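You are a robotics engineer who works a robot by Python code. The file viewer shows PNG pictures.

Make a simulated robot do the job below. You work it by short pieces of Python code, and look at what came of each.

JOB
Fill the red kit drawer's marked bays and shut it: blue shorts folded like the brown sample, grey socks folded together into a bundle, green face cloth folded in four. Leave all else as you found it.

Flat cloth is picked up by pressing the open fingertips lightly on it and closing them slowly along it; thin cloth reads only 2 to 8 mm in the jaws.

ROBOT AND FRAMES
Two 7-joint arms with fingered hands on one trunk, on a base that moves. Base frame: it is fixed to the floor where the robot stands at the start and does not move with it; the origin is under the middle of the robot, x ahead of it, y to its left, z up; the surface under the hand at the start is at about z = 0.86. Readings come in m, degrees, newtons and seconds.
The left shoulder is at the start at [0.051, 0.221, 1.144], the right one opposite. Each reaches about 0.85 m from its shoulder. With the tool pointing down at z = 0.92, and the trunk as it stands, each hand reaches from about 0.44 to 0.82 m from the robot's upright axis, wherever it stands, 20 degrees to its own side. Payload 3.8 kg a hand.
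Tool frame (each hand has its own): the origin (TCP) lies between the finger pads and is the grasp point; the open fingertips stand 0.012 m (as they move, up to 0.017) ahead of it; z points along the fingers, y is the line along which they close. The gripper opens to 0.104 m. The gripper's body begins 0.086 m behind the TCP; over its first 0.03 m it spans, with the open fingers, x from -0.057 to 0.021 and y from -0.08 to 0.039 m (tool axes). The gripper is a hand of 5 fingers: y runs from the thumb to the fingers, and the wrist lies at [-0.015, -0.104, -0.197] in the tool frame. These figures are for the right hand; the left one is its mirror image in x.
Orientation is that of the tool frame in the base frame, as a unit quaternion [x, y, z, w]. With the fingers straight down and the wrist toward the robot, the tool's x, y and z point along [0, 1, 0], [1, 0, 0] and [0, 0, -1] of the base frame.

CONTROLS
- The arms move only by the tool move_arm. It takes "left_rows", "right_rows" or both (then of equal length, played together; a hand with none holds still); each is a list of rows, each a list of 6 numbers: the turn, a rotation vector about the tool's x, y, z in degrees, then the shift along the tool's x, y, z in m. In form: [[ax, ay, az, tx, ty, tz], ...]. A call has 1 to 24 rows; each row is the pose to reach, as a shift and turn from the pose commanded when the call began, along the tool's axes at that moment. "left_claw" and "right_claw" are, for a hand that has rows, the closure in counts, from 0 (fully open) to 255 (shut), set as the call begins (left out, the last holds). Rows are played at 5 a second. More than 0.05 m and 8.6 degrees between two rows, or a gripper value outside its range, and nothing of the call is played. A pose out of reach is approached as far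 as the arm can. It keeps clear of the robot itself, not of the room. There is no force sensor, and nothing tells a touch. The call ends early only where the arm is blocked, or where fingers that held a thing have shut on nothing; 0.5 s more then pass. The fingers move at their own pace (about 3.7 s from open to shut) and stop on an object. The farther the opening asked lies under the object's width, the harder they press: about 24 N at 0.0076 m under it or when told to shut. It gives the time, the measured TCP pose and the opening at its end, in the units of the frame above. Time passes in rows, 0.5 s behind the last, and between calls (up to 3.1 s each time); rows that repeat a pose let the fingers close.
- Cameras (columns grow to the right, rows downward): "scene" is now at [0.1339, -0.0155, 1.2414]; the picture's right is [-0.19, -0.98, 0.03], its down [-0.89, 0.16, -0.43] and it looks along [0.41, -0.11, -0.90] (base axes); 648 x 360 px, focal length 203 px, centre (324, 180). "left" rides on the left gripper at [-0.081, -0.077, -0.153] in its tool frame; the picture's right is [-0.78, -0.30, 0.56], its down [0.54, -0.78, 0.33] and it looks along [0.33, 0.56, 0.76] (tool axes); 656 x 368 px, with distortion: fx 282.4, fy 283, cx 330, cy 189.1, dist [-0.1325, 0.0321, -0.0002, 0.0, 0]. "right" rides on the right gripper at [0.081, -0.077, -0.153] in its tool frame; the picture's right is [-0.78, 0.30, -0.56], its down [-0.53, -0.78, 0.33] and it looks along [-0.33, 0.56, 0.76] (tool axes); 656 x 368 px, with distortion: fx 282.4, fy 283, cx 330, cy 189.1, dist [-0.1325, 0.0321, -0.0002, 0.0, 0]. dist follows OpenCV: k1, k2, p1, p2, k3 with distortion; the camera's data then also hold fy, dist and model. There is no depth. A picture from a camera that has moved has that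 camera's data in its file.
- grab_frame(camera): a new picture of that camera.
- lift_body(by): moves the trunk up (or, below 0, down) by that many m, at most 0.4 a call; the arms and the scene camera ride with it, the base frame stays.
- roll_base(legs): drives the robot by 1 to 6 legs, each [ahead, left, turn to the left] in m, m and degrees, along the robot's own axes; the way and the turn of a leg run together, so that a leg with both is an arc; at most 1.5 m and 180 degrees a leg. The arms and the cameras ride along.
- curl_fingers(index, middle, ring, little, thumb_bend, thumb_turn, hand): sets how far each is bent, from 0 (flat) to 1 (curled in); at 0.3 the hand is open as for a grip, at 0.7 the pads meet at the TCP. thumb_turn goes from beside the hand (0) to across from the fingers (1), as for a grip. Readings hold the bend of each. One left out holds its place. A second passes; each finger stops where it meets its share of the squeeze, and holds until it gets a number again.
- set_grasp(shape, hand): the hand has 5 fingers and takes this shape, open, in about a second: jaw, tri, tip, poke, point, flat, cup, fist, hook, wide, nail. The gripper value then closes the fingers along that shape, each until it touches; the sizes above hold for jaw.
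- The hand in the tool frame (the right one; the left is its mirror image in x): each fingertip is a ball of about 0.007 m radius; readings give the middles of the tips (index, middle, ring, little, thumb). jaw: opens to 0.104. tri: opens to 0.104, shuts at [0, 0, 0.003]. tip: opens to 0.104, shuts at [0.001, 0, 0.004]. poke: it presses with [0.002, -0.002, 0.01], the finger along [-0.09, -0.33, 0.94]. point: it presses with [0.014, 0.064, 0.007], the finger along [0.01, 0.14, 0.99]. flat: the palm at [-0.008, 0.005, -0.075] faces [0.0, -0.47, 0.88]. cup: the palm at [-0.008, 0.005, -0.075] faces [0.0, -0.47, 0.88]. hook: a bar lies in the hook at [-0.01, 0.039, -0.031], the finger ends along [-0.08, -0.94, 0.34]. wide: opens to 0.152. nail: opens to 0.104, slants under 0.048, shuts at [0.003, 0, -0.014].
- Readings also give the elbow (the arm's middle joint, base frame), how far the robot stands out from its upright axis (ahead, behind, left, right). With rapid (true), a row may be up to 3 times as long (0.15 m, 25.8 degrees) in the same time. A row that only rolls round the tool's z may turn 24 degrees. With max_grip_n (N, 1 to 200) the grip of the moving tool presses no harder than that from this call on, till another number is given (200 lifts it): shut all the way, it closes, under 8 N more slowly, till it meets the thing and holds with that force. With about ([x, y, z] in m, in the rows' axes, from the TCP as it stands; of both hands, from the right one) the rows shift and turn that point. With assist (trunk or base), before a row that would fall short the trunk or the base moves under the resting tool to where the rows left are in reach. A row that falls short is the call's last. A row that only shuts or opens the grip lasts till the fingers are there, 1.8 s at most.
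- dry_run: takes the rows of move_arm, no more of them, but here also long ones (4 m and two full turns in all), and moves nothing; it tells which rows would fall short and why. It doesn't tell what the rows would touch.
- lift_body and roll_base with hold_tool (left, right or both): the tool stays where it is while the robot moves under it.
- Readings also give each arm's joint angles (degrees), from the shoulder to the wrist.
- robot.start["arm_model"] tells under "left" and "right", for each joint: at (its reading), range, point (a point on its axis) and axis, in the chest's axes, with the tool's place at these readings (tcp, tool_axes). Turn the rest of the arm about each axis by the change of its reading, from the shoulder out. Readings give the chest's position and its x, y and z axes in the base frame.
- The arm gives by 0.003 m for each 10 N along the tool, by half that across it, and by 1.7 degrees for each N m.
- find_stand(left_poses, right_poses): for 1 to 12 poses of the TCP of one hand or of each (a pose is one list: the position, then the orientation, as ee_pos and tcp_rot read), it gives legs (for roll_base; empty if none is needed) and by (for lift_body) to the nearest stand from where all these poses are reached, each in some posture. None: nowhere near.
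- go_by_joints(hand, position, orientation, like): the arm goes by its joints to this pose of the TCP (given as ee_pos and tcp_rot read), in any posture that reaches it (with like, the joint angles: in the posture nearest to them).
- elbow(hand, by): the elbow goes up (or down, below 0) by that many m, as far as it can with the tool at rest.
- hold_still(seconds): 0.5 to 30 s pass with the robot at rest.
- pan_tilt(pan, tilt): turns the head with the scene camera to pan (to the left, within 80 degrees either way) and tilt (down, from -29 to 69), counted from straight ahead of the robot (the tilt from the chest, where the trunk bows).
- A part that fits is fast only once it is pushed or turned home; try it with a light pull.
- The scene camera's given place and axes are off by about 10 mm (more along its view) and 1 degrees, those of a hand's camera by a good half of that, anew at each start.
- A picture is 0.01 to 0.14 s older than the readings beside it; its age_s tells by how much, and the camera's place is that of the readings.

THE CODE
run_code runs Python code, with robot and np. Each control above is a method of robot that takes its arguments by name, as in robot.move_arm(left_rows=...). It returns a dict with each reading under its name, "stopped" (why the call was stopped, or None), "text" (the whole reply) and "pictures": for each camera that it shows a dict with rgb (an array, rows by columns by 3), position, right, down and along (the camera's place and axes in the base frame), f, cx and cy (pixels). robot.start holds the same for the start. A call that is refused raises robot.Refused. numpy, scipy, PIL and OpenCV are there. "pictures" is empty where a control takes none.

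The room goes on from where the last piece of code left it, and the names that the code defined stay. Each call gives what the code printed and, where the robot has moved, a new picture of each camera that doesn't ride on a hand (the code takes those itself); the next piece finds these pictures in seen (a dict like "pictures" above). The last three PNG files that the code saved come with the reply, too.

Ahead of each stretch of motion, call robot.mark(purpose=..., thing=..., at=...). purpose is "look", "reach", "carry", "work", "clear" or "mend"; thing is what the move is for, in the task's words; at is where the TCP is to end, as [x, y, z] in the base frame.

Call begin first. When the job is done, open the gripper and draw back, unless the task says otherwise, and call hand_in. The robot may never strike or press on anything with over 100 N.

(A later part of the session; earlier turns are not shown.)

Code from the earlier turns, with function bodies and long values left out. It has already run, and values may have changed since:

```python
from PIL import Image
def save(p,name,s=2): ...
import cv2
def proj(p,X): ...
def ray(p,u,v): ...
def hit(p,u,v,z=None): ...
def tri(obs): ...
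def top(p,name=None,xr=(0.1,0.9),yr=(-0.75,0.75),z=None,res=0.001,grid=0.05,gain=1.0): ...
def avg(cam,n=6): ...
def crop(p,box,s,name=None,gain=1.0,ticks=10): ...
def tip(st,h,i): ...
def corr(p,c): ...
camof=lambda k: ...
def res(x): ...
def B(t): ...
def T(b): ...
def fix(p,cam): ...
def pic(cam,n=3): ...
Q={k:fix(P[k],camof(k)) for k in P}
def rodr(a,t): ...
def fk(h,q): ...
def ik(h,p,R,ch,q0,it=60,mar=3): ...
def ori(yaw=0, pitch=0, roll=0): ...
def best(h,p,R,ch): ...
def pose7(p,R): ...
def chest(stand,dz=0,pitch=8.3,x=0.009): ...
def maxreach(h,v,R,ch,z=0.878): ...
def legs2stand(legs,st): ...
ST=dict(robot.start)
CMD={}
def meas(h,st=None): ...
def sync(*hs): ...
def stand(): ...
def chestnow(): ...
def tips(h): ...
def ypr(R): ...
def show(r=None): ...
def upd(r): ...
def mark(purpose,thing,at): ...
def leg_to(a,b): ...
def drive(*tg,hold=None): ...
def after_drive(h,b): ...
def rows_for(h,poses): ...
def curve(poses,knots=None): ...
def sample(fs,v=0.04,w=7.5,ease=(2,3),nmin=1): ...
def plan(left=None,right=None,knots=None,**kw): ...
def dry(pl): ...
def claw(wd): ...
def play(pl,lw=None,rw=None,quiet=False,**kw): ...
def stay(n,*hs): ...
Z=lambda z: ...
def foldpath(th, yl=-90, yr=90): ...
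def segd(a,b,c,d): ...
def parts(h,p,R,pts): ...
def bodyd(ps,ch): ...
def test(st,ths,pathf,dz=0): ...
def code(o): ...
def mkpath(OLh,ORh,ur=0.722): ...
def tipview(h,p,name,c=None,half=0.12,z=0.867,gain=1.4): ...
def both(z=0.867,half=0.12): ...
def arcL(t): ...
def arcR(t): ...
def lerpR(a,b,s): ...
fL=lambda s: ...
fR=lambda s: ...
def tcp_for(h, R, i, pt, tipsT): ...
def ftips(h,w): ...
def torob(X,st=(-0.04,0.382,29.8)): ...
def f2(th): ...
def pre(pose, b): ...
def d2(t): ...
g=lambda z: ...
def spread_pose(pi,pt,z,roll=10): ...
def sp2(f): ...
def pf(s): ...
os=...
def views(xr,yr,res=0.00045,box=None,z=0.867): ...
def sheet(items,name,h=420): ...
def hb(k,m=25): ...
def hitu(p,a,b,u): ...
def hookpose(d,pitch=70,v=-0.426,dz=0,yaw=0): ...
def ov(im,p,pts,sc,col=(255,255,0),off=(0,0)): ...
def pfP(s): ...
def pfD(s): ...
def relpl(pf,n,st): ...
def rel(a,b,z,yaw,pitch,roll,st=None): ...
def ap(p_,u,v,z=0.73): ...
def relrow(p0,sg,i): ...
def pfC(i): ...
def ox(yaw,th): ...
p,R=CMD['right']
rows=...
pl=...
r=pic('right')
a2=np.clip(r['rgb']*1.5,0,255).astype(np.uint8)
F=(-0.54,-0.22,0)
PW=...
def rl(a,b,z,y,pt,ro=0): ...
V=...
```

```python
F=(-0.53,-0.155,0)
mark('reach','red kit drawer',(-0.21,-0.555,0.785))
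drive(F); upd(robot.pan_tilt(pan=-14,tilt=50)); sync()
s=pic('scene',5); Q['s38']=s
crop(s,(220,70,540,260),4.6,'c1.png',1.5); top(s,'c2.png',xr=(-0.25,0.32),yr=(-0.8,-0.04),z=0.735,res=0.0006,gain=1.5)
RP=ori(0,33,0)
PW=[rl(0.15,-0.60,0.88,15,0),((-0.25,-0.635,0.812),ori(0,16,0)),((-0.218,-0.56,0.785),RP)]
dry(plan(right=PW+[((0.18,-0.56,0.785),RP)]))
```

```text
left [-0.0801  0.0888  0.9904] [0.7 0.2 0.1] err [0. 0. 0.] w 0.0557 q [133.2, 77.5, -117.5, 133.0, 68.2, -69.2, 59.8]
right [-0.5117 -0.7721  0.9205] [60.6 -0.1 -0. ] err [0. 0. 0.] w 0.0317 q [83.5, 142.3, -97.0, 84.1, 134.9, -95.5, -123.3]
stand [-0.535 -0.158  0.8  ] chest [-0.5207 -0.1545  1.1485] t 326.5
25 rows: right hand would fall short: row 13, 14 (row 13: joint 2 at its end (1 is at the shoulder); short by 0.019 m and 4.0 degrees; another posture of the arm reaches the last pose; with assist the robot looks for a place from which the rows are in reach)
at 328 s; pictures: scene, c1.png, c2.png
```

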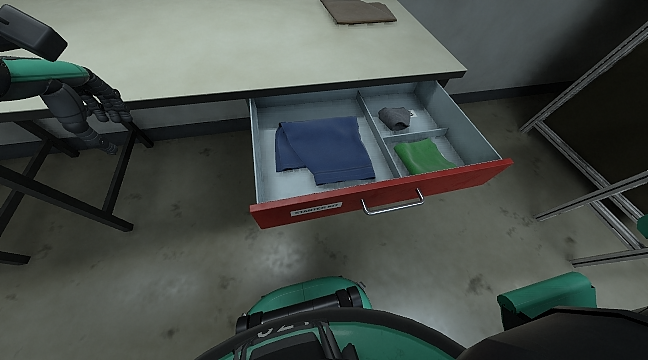

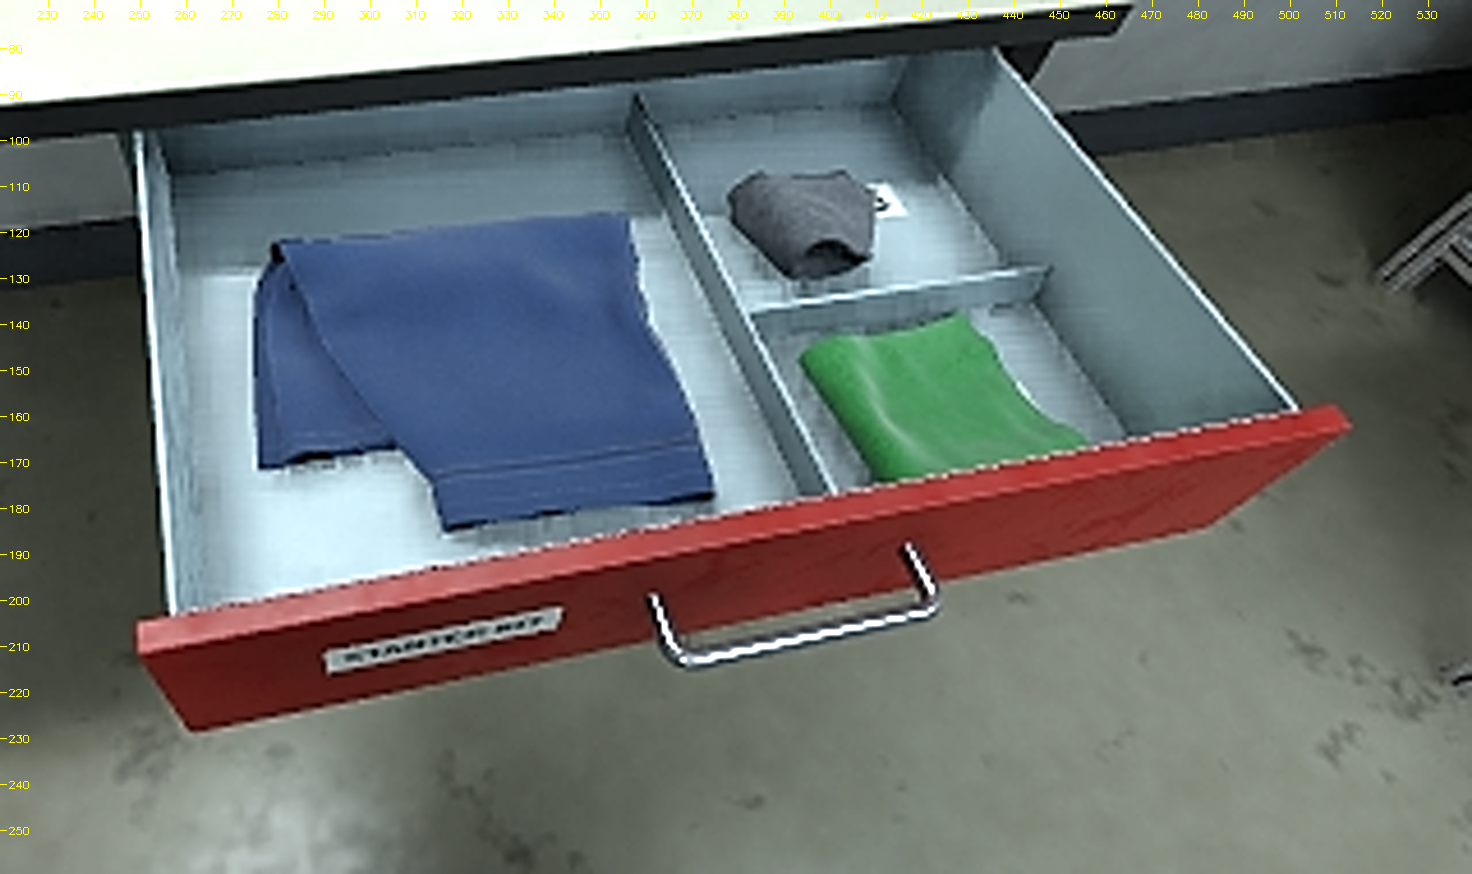

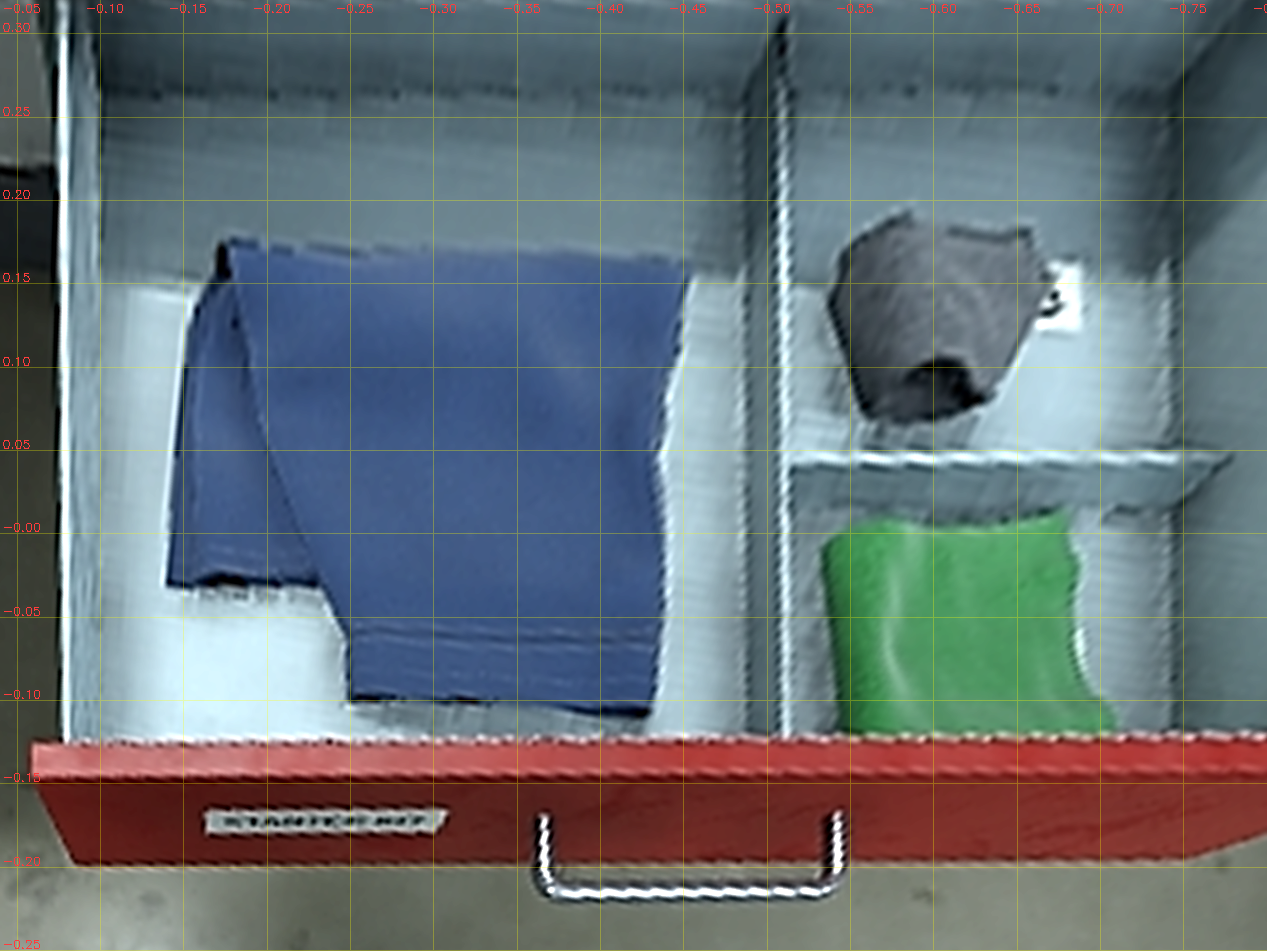

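```python
top(Q['s29'],'c1.png',xr=(0.5,0.87),yr=(-0.8,-0.4),z=0.88,res=0.0006,gain=1.5)
top(Q['sR'],'c2.png',xr=(0.5,0.87),yr=(-0.8,-0.4),z=0.88,res=0.0006,gain=1.7)
top(Q['s32'],'c3.png',xr=(-0.16,0.21),yr=(-0.5,-0.1),z=0.745,res=0.0006,gain=1.5)
Image.fromarray(np.hstack([np.array(Image.open(f))[:615,:665] for f in('c1.png','c2.png','c3.png')])).save('t1.png')
for f in('c1.png','c2.png','c3.png'): os.remove(f)
VV={}
for nm,(vv,pt,yw,mid) in {'A':(-0.56,28,0,(-0.25,-0.635,0.812,12)),'B':(-0.56,33,10,(-0.25,-0.635,0.812,16)),'C':(-0.60,30,0,(-0.25,-0.66,0.812,12)),'D':(-0.56,40,0,(-0.25,-0.635,0.80,25)),'E':(-0.56,28,15,(-0.25,-0.635,0.812,12))}.items():
    Rp=ori(yw,pt,0)
    VV[nm]=[rl(0.15,-0.60,0.88,15+yw,0),(mid[:3],ori(yw,mid[3],0)),((-0.218,vv,0.785),Rp),((0.18,vv,0.785),Rp)]
    print(nm,end=' '); dry(plan(right=VV[nm]))
```

```text
A 25 rows: every row is in reach
B 24 rows: right hand would fall short: row 15, 16, 17, 18, 19, 20, 21, 22, 23, 24 (row 15: joint 2, 3 at its end (1 is at the shoulder); short by 0.034 m and 0.0 degrees; another posture of the arm reaches the last pose; with assist the robot looks for a place from which the rows are in reach)
C 25 rows: every row is in reach
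D 25 rows: right hand would fall short: row 13, 14, 15, 16, 17, 18, 19, 20, 21, 22, 23, 24 (row 13: joint 2, 5 at its end (1 is at the shoulder); short by 0.056 m and 10.0 degrees; another posture of the arm reaches the last pose; with assist the robot looks for a place from which the rows are in reach)
E 23 rows: right hand would fall short: row 15, 16, 17, 18, 19, 20, 21, 22, 23 (row 15: joint 3, 5 at its end (1 is at the shoulder); short by 0.025 m and 0.0 degrees; another posture of the arm reaches the last pose; with assist the robot looks for a place from which the rows are in reach)
at 328 s; pictures: scene, t1.png
```

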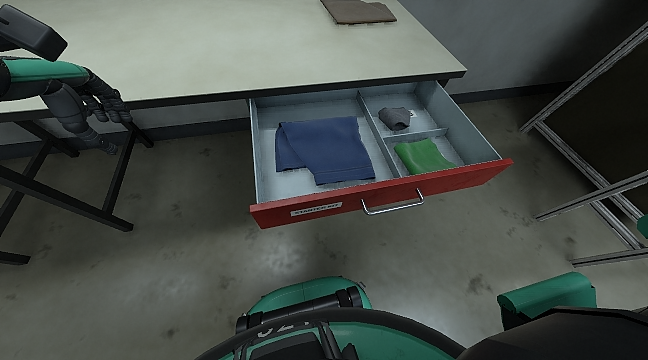

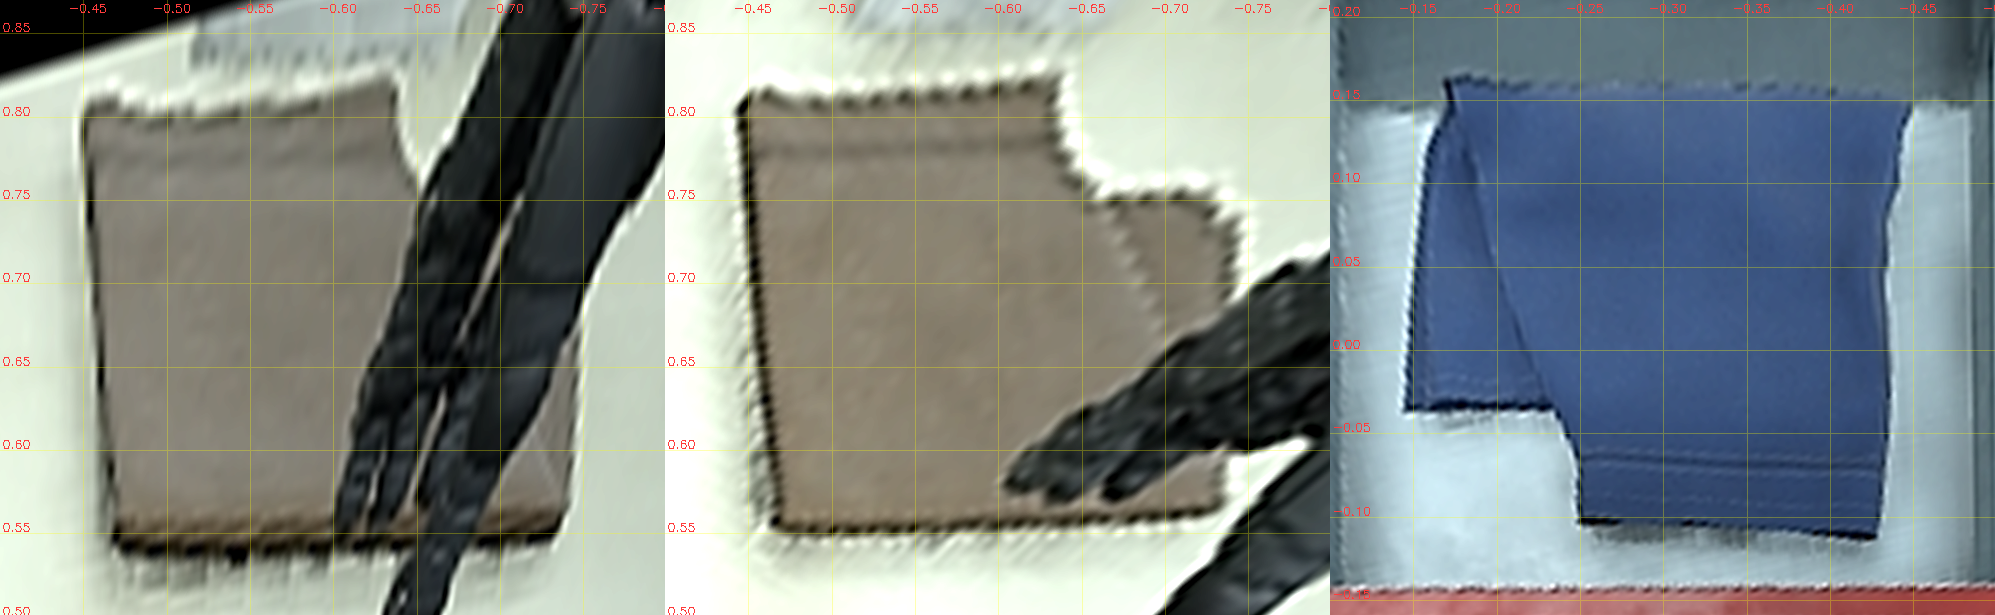

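```python
vv=-0.58
W=[rl(0.15,-0.60,0.88,15,0),((-0.255,-0.65,0.808),ori(0,12,0)),((-0.216,vv,0.775),ori(0,28,0))]
PU=[((0.0,vv+0.01,0.772),ori(0,33,0)),((0.162,vv+0.02,0.77),ori(0,38,0))]
if dry(plan(right=W+PU)):
    mark('reach','red kit drawer',W[-1][0])
    r0=play(plan(right=W,ease=(2,3)),rw=0)
    pl=plan(right=PU,v=0.024,ease=(6,6))
    if not r0['stopped'] and dry(pl):
        mark('work','red kit drawer',PU[-1][0])
        play(pl)
r=pic('right'); s=pic('scene',4); Q['r39']=r; Q['s39']=s
a2=np.clip(r['rgb']*1.5,0,255).astype(np.uint8); Image.fromarray(a2).resize((1312,736),Image.LANCZOS).save('a.png')
crop(s,(220,50,500,170),5,'c1.png',1.5)
```

```text
24 rows: every row is in reach
left [-0.0795  0.0891  0.9901] [0.8 0.1 0.1] err [0.0001 0.0001 0.0001] w 0.0557 q [133.2, 77.6, -117.5, 133.0, 68.2, -69.2, 59.8]
right [-0.216  -0.5798  0.7752] [ 0.  27.8 -0.1] err [0.     0.0002 0.0002] w 0.0 q [114.9, 145.2, -144.1, 126.1, 121.2, -2.5, -72.8]
stand [-0.534 -0.158  0.9  ] chest [-0.5197 -0.1545  1.1482] t 331.4
21 rows: every row is in reach
left [-0.0799  0.0892  0.99  ] [0.8 0.1 0.1] err [-0.0003  0.0002  0.    ] w 0.0557 q [133.1, 77.5, -117.6, 133.0, 68.1, -69.1, 59.8]
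right [ 0.161  -0.5597  0.7702] [ 0.1 37.9  0.1] err [-0.001   0.0003  0.0002] w 0.0 q [81.8, 53.4, -117.9, 64.4, 121.7, 27.7, -16.7]
stand [-0.534 -0.158  0.9  ] chest [-0.5204 -0.1542  1.1491] t 336.0
at 337 s; pictures: scene, a.png, c1.png
```

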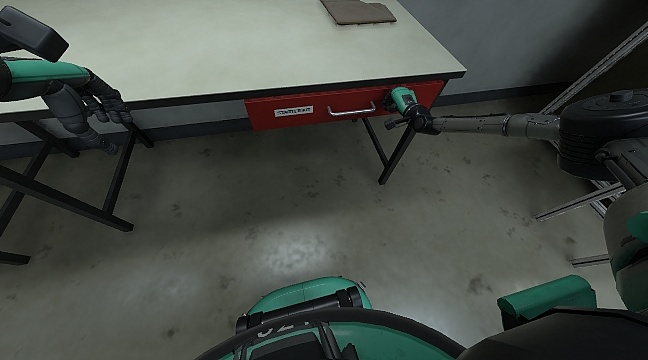

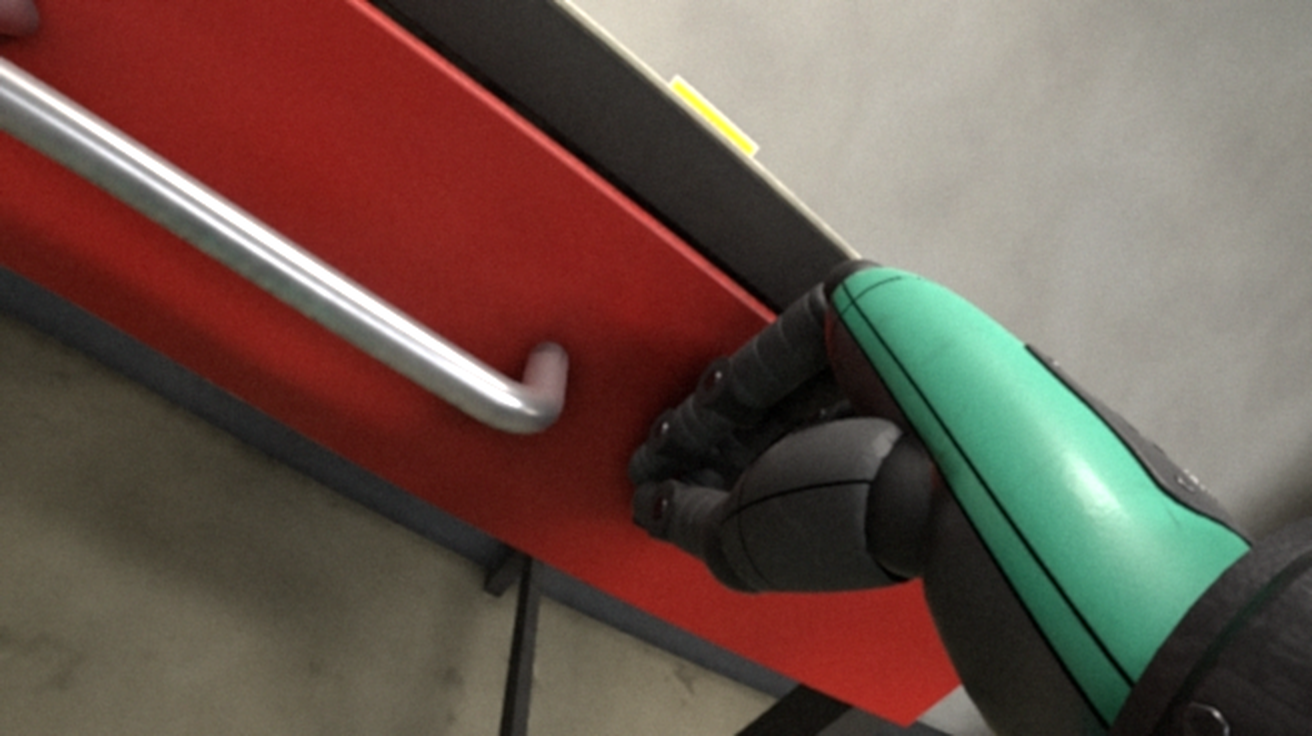

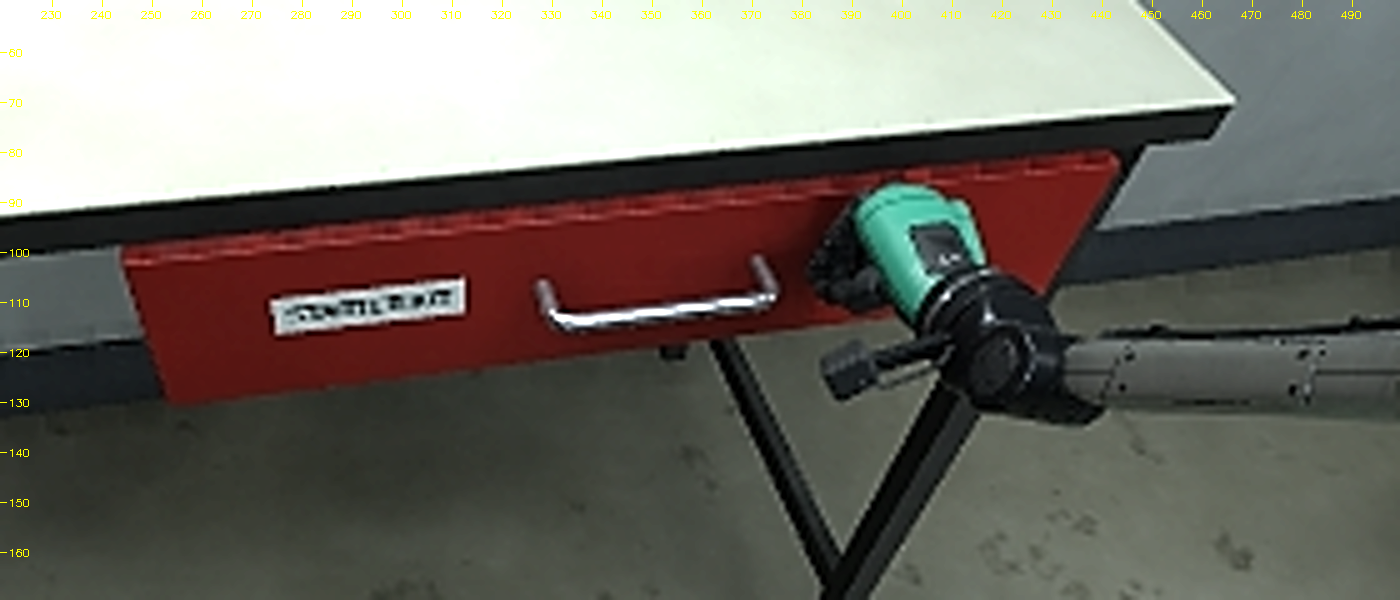

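```python
p,R=CMD['right']
mark('work','red kit drawer',(0.178,p[1],p[2]))
for u in (0.177,0.182,0.187):
    play(plan(right=[((u,p[1],p[2]),R)],v=0.006,ease=(0,2)))
    e=meas('right')[0][0]-u; print(u,round(e,4),ST['right_bend'])
    if e<-0.0028: break
r=pic('right'); s=pic('scene',4); Q['r40']=r; Q['s40']=s
a2=np.clip(r['rgb']*1.5,0,255).astype(np.uint8); Image.fromarray(a2).resize((1312,736),Image.LANCZOS).save('a.png')
crop(s,(220,50,500,170),5,'c1.png',1.5)
```

```text
left [-0.0801  0.0892  0.9903] [0.8 0.2 0.1] err [-0.0005  0.0002  0.0003] w 0.0557 q [133.1, 77.5, -117.6, 133.0, 68.1, -69.1, 59.8]
right [ 0.1752 -0.5596  0.7704] [-0.1 37.9  0.2] err [-0.0018  0.0004  0.0004] w 0.0 q [80.9, 50.5, -116.9, 59.6, 119.6, 26.1, -13.6]
stand [-0.535 -0.158  0.9  ] chest [-0.5207 -0.1542  1.149 ] t 337.6
0.177 -0.0018 [0.7, 0.72, 0.71, 0.71, 0.7, 1.0]
left [-0.0812  0.0892  0.9908] [0.7 0.2 0.1] err [-0.0016  0.0002  0.0008] w 0.0557 q [133.1, 77.5, -117.6, 133.0, 68.1, -69.1, 59.8]
right [ 0.1768 -0.5598  0.7713] [-0.  38.2  0.1] err [-0.0052  0.0002  0.0013] w 0.0 q [80.6, 49.9, -116.7, 58.5, 118.9, 26.1, -12.9]
stand [-0.535 -0.157  0.8  ] chest [-0.5222 -0.1542  1.149 ] t 338.2
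0.182 -0.0052 [0.7, 0.72, 0.71, 0.71, 0.7, 1.0]
at 339 s; pictures: scene, a.png, c1.png
```

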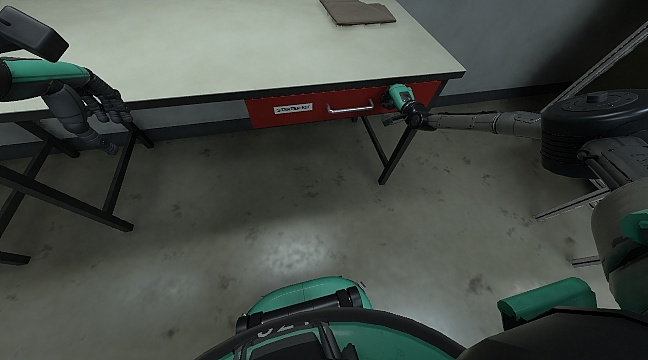

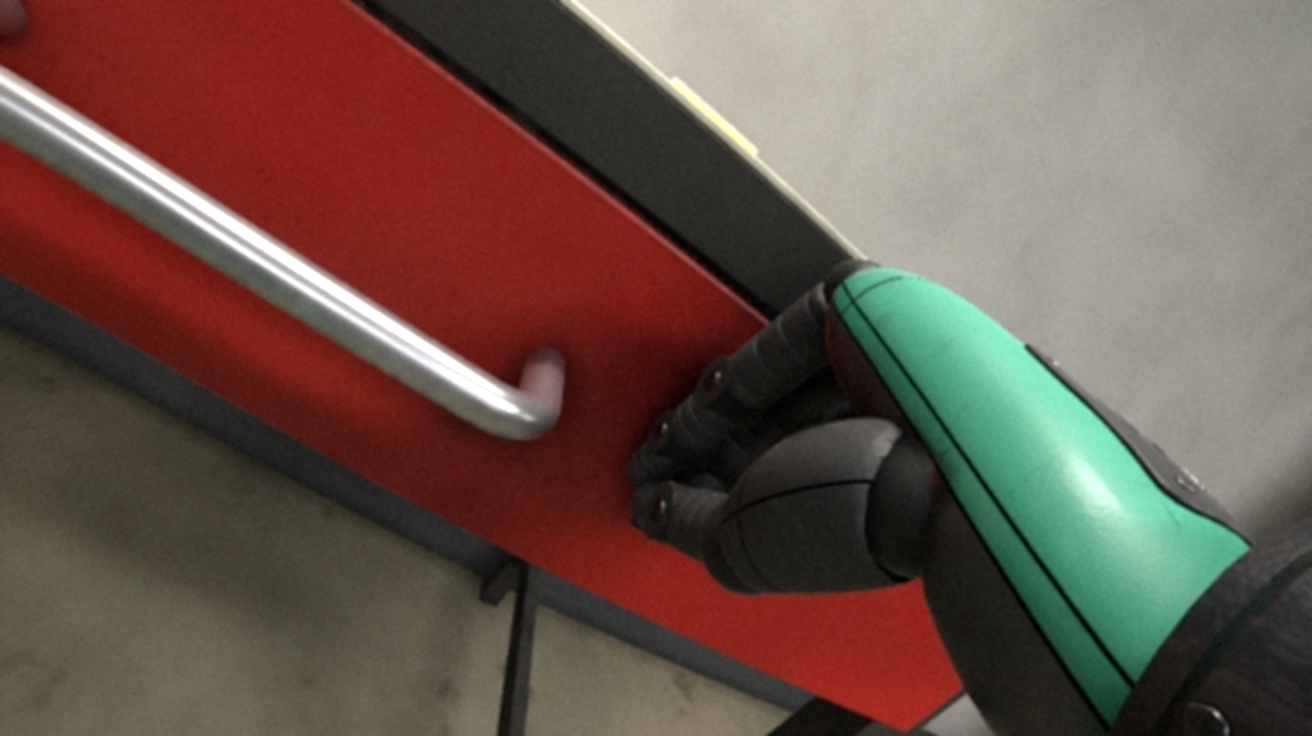

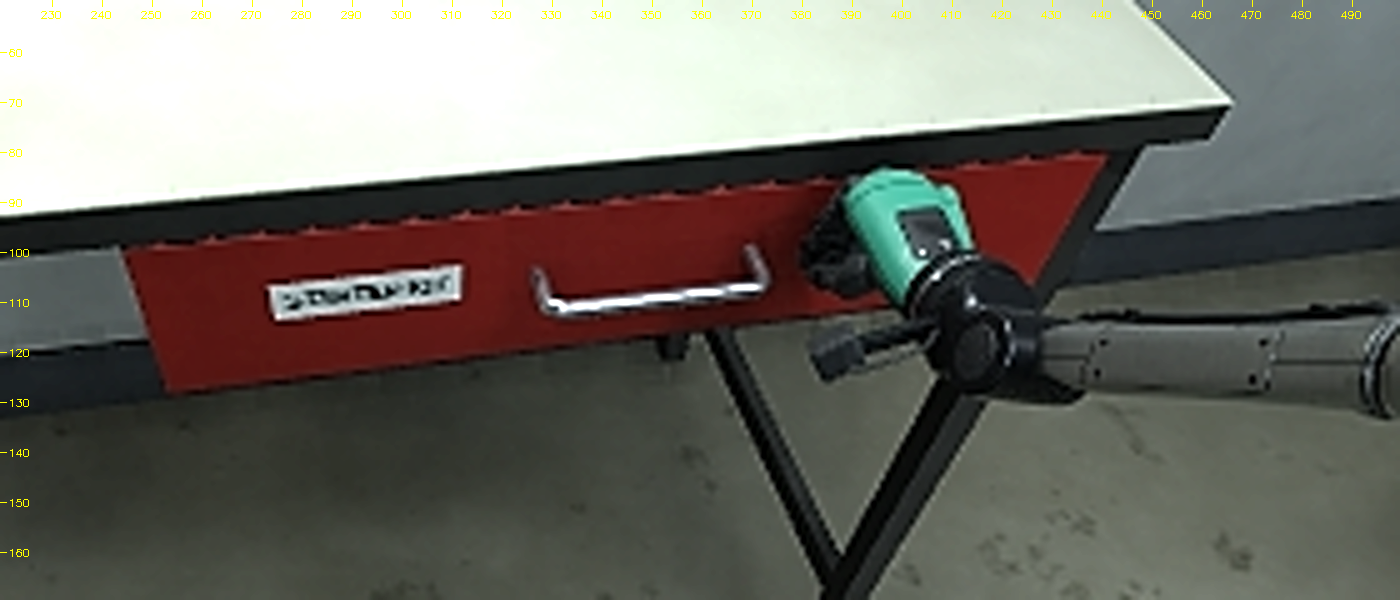

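```python
p,R=CMD['right']
pl=plan(right=[((0.12,p[1],0.772),R),((-0.03,-0.53,0.83),ori(0,28,0))],v=0.025,ease=(2,4),nmin=14)
if dry(pl):
    mark('clear','red kit drawer',(-0.03,-0.53,0.83))
    pl['left']=[CMD['left']]*len(pl['right'])
    play(pl,rw=0.104,lw=0.104)
s=pic('scene',5); Q['s41']=s
crop(s,(220,0,500,170),5,'c1.png',1.5)
print(np.round(hitu(s,253,127.5,0.188),3))
def front(p_,name):
    V_,Z_=np.meshgrid(np.arange(-0.02,-0.82,-0.0008),np.arange(0.89,0.68,-0.0008))
    uv=proj(p_,np.stack([np.full_like(V_,0.188),V_,Z_],-1)).astype(np.float32)
    return np.clip(cv2.remap(p_['rgb'],uv[...,0],uv[...,1],cv2.INTER_CUBIC)*1.6,0,255).astype(np.uint8)
Image.fromarray(np.vstack([front(Q['s18'],0),front(s,0)])).save('c2.png')
```

```text
14 rows: every row is in reach
left [-0.0793  0.0891  0.9898] [0.8 0.1 0.1] err [ 0.0003  0.     -0.0002] w 0.0973 q [133.2, 77.6, -117.4, 133.0, 68.3, -69.3, 59.7]
right [-0.0307 -0.53    0.83  ] [-0.2 28.2 -0. ] err [-0.0007  0.     -0.    ] w 0.097 q [93.3, 93.4, -119.8, 119.7, 158.8, 28.8, -72.6]
stand [-0.534 -0.158  0.9  ] chest [-0.5194 -0.1544  1.1479] t 342.4
[ 0.188 -0.079  0.712]
at 343 s; pictures: scene, c1.png, c2.png
```

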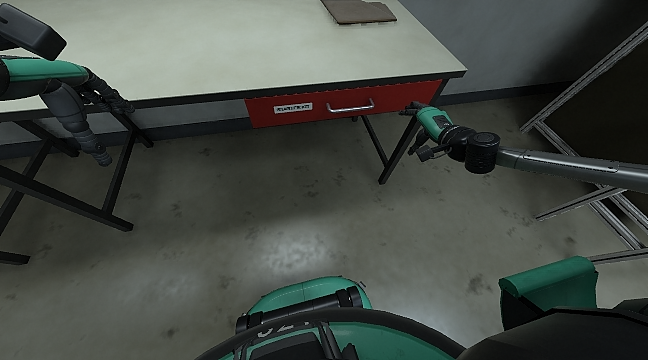

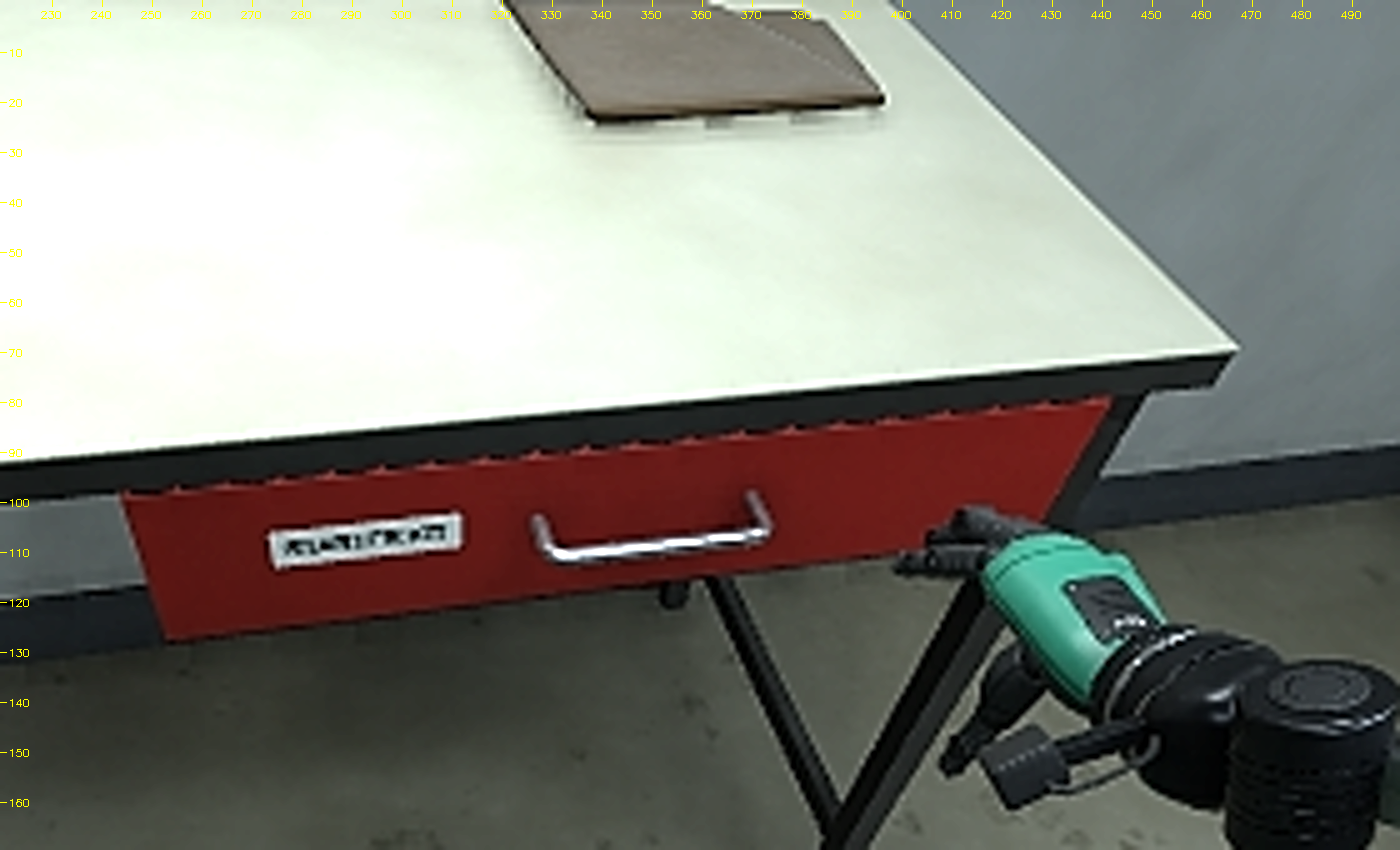

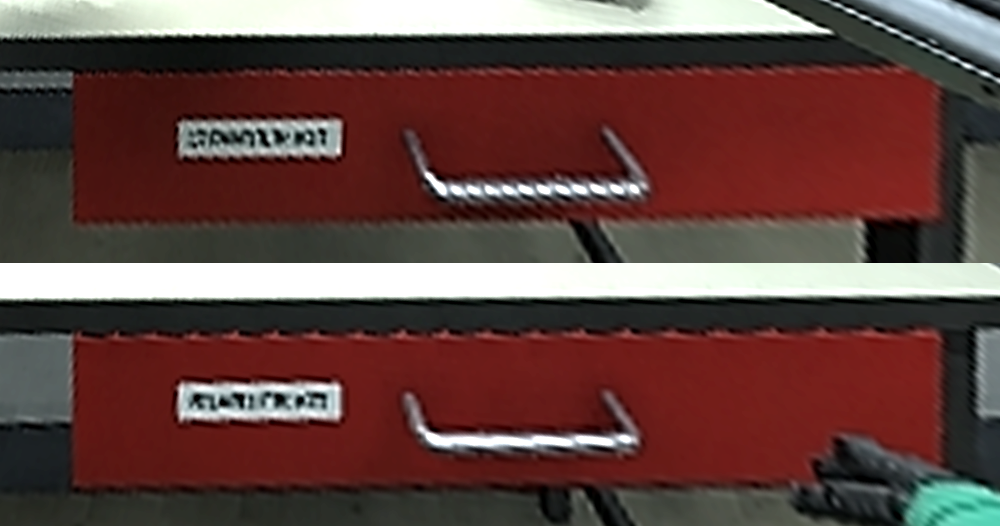

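Request:
hand_in()

```text
Handed in.
```

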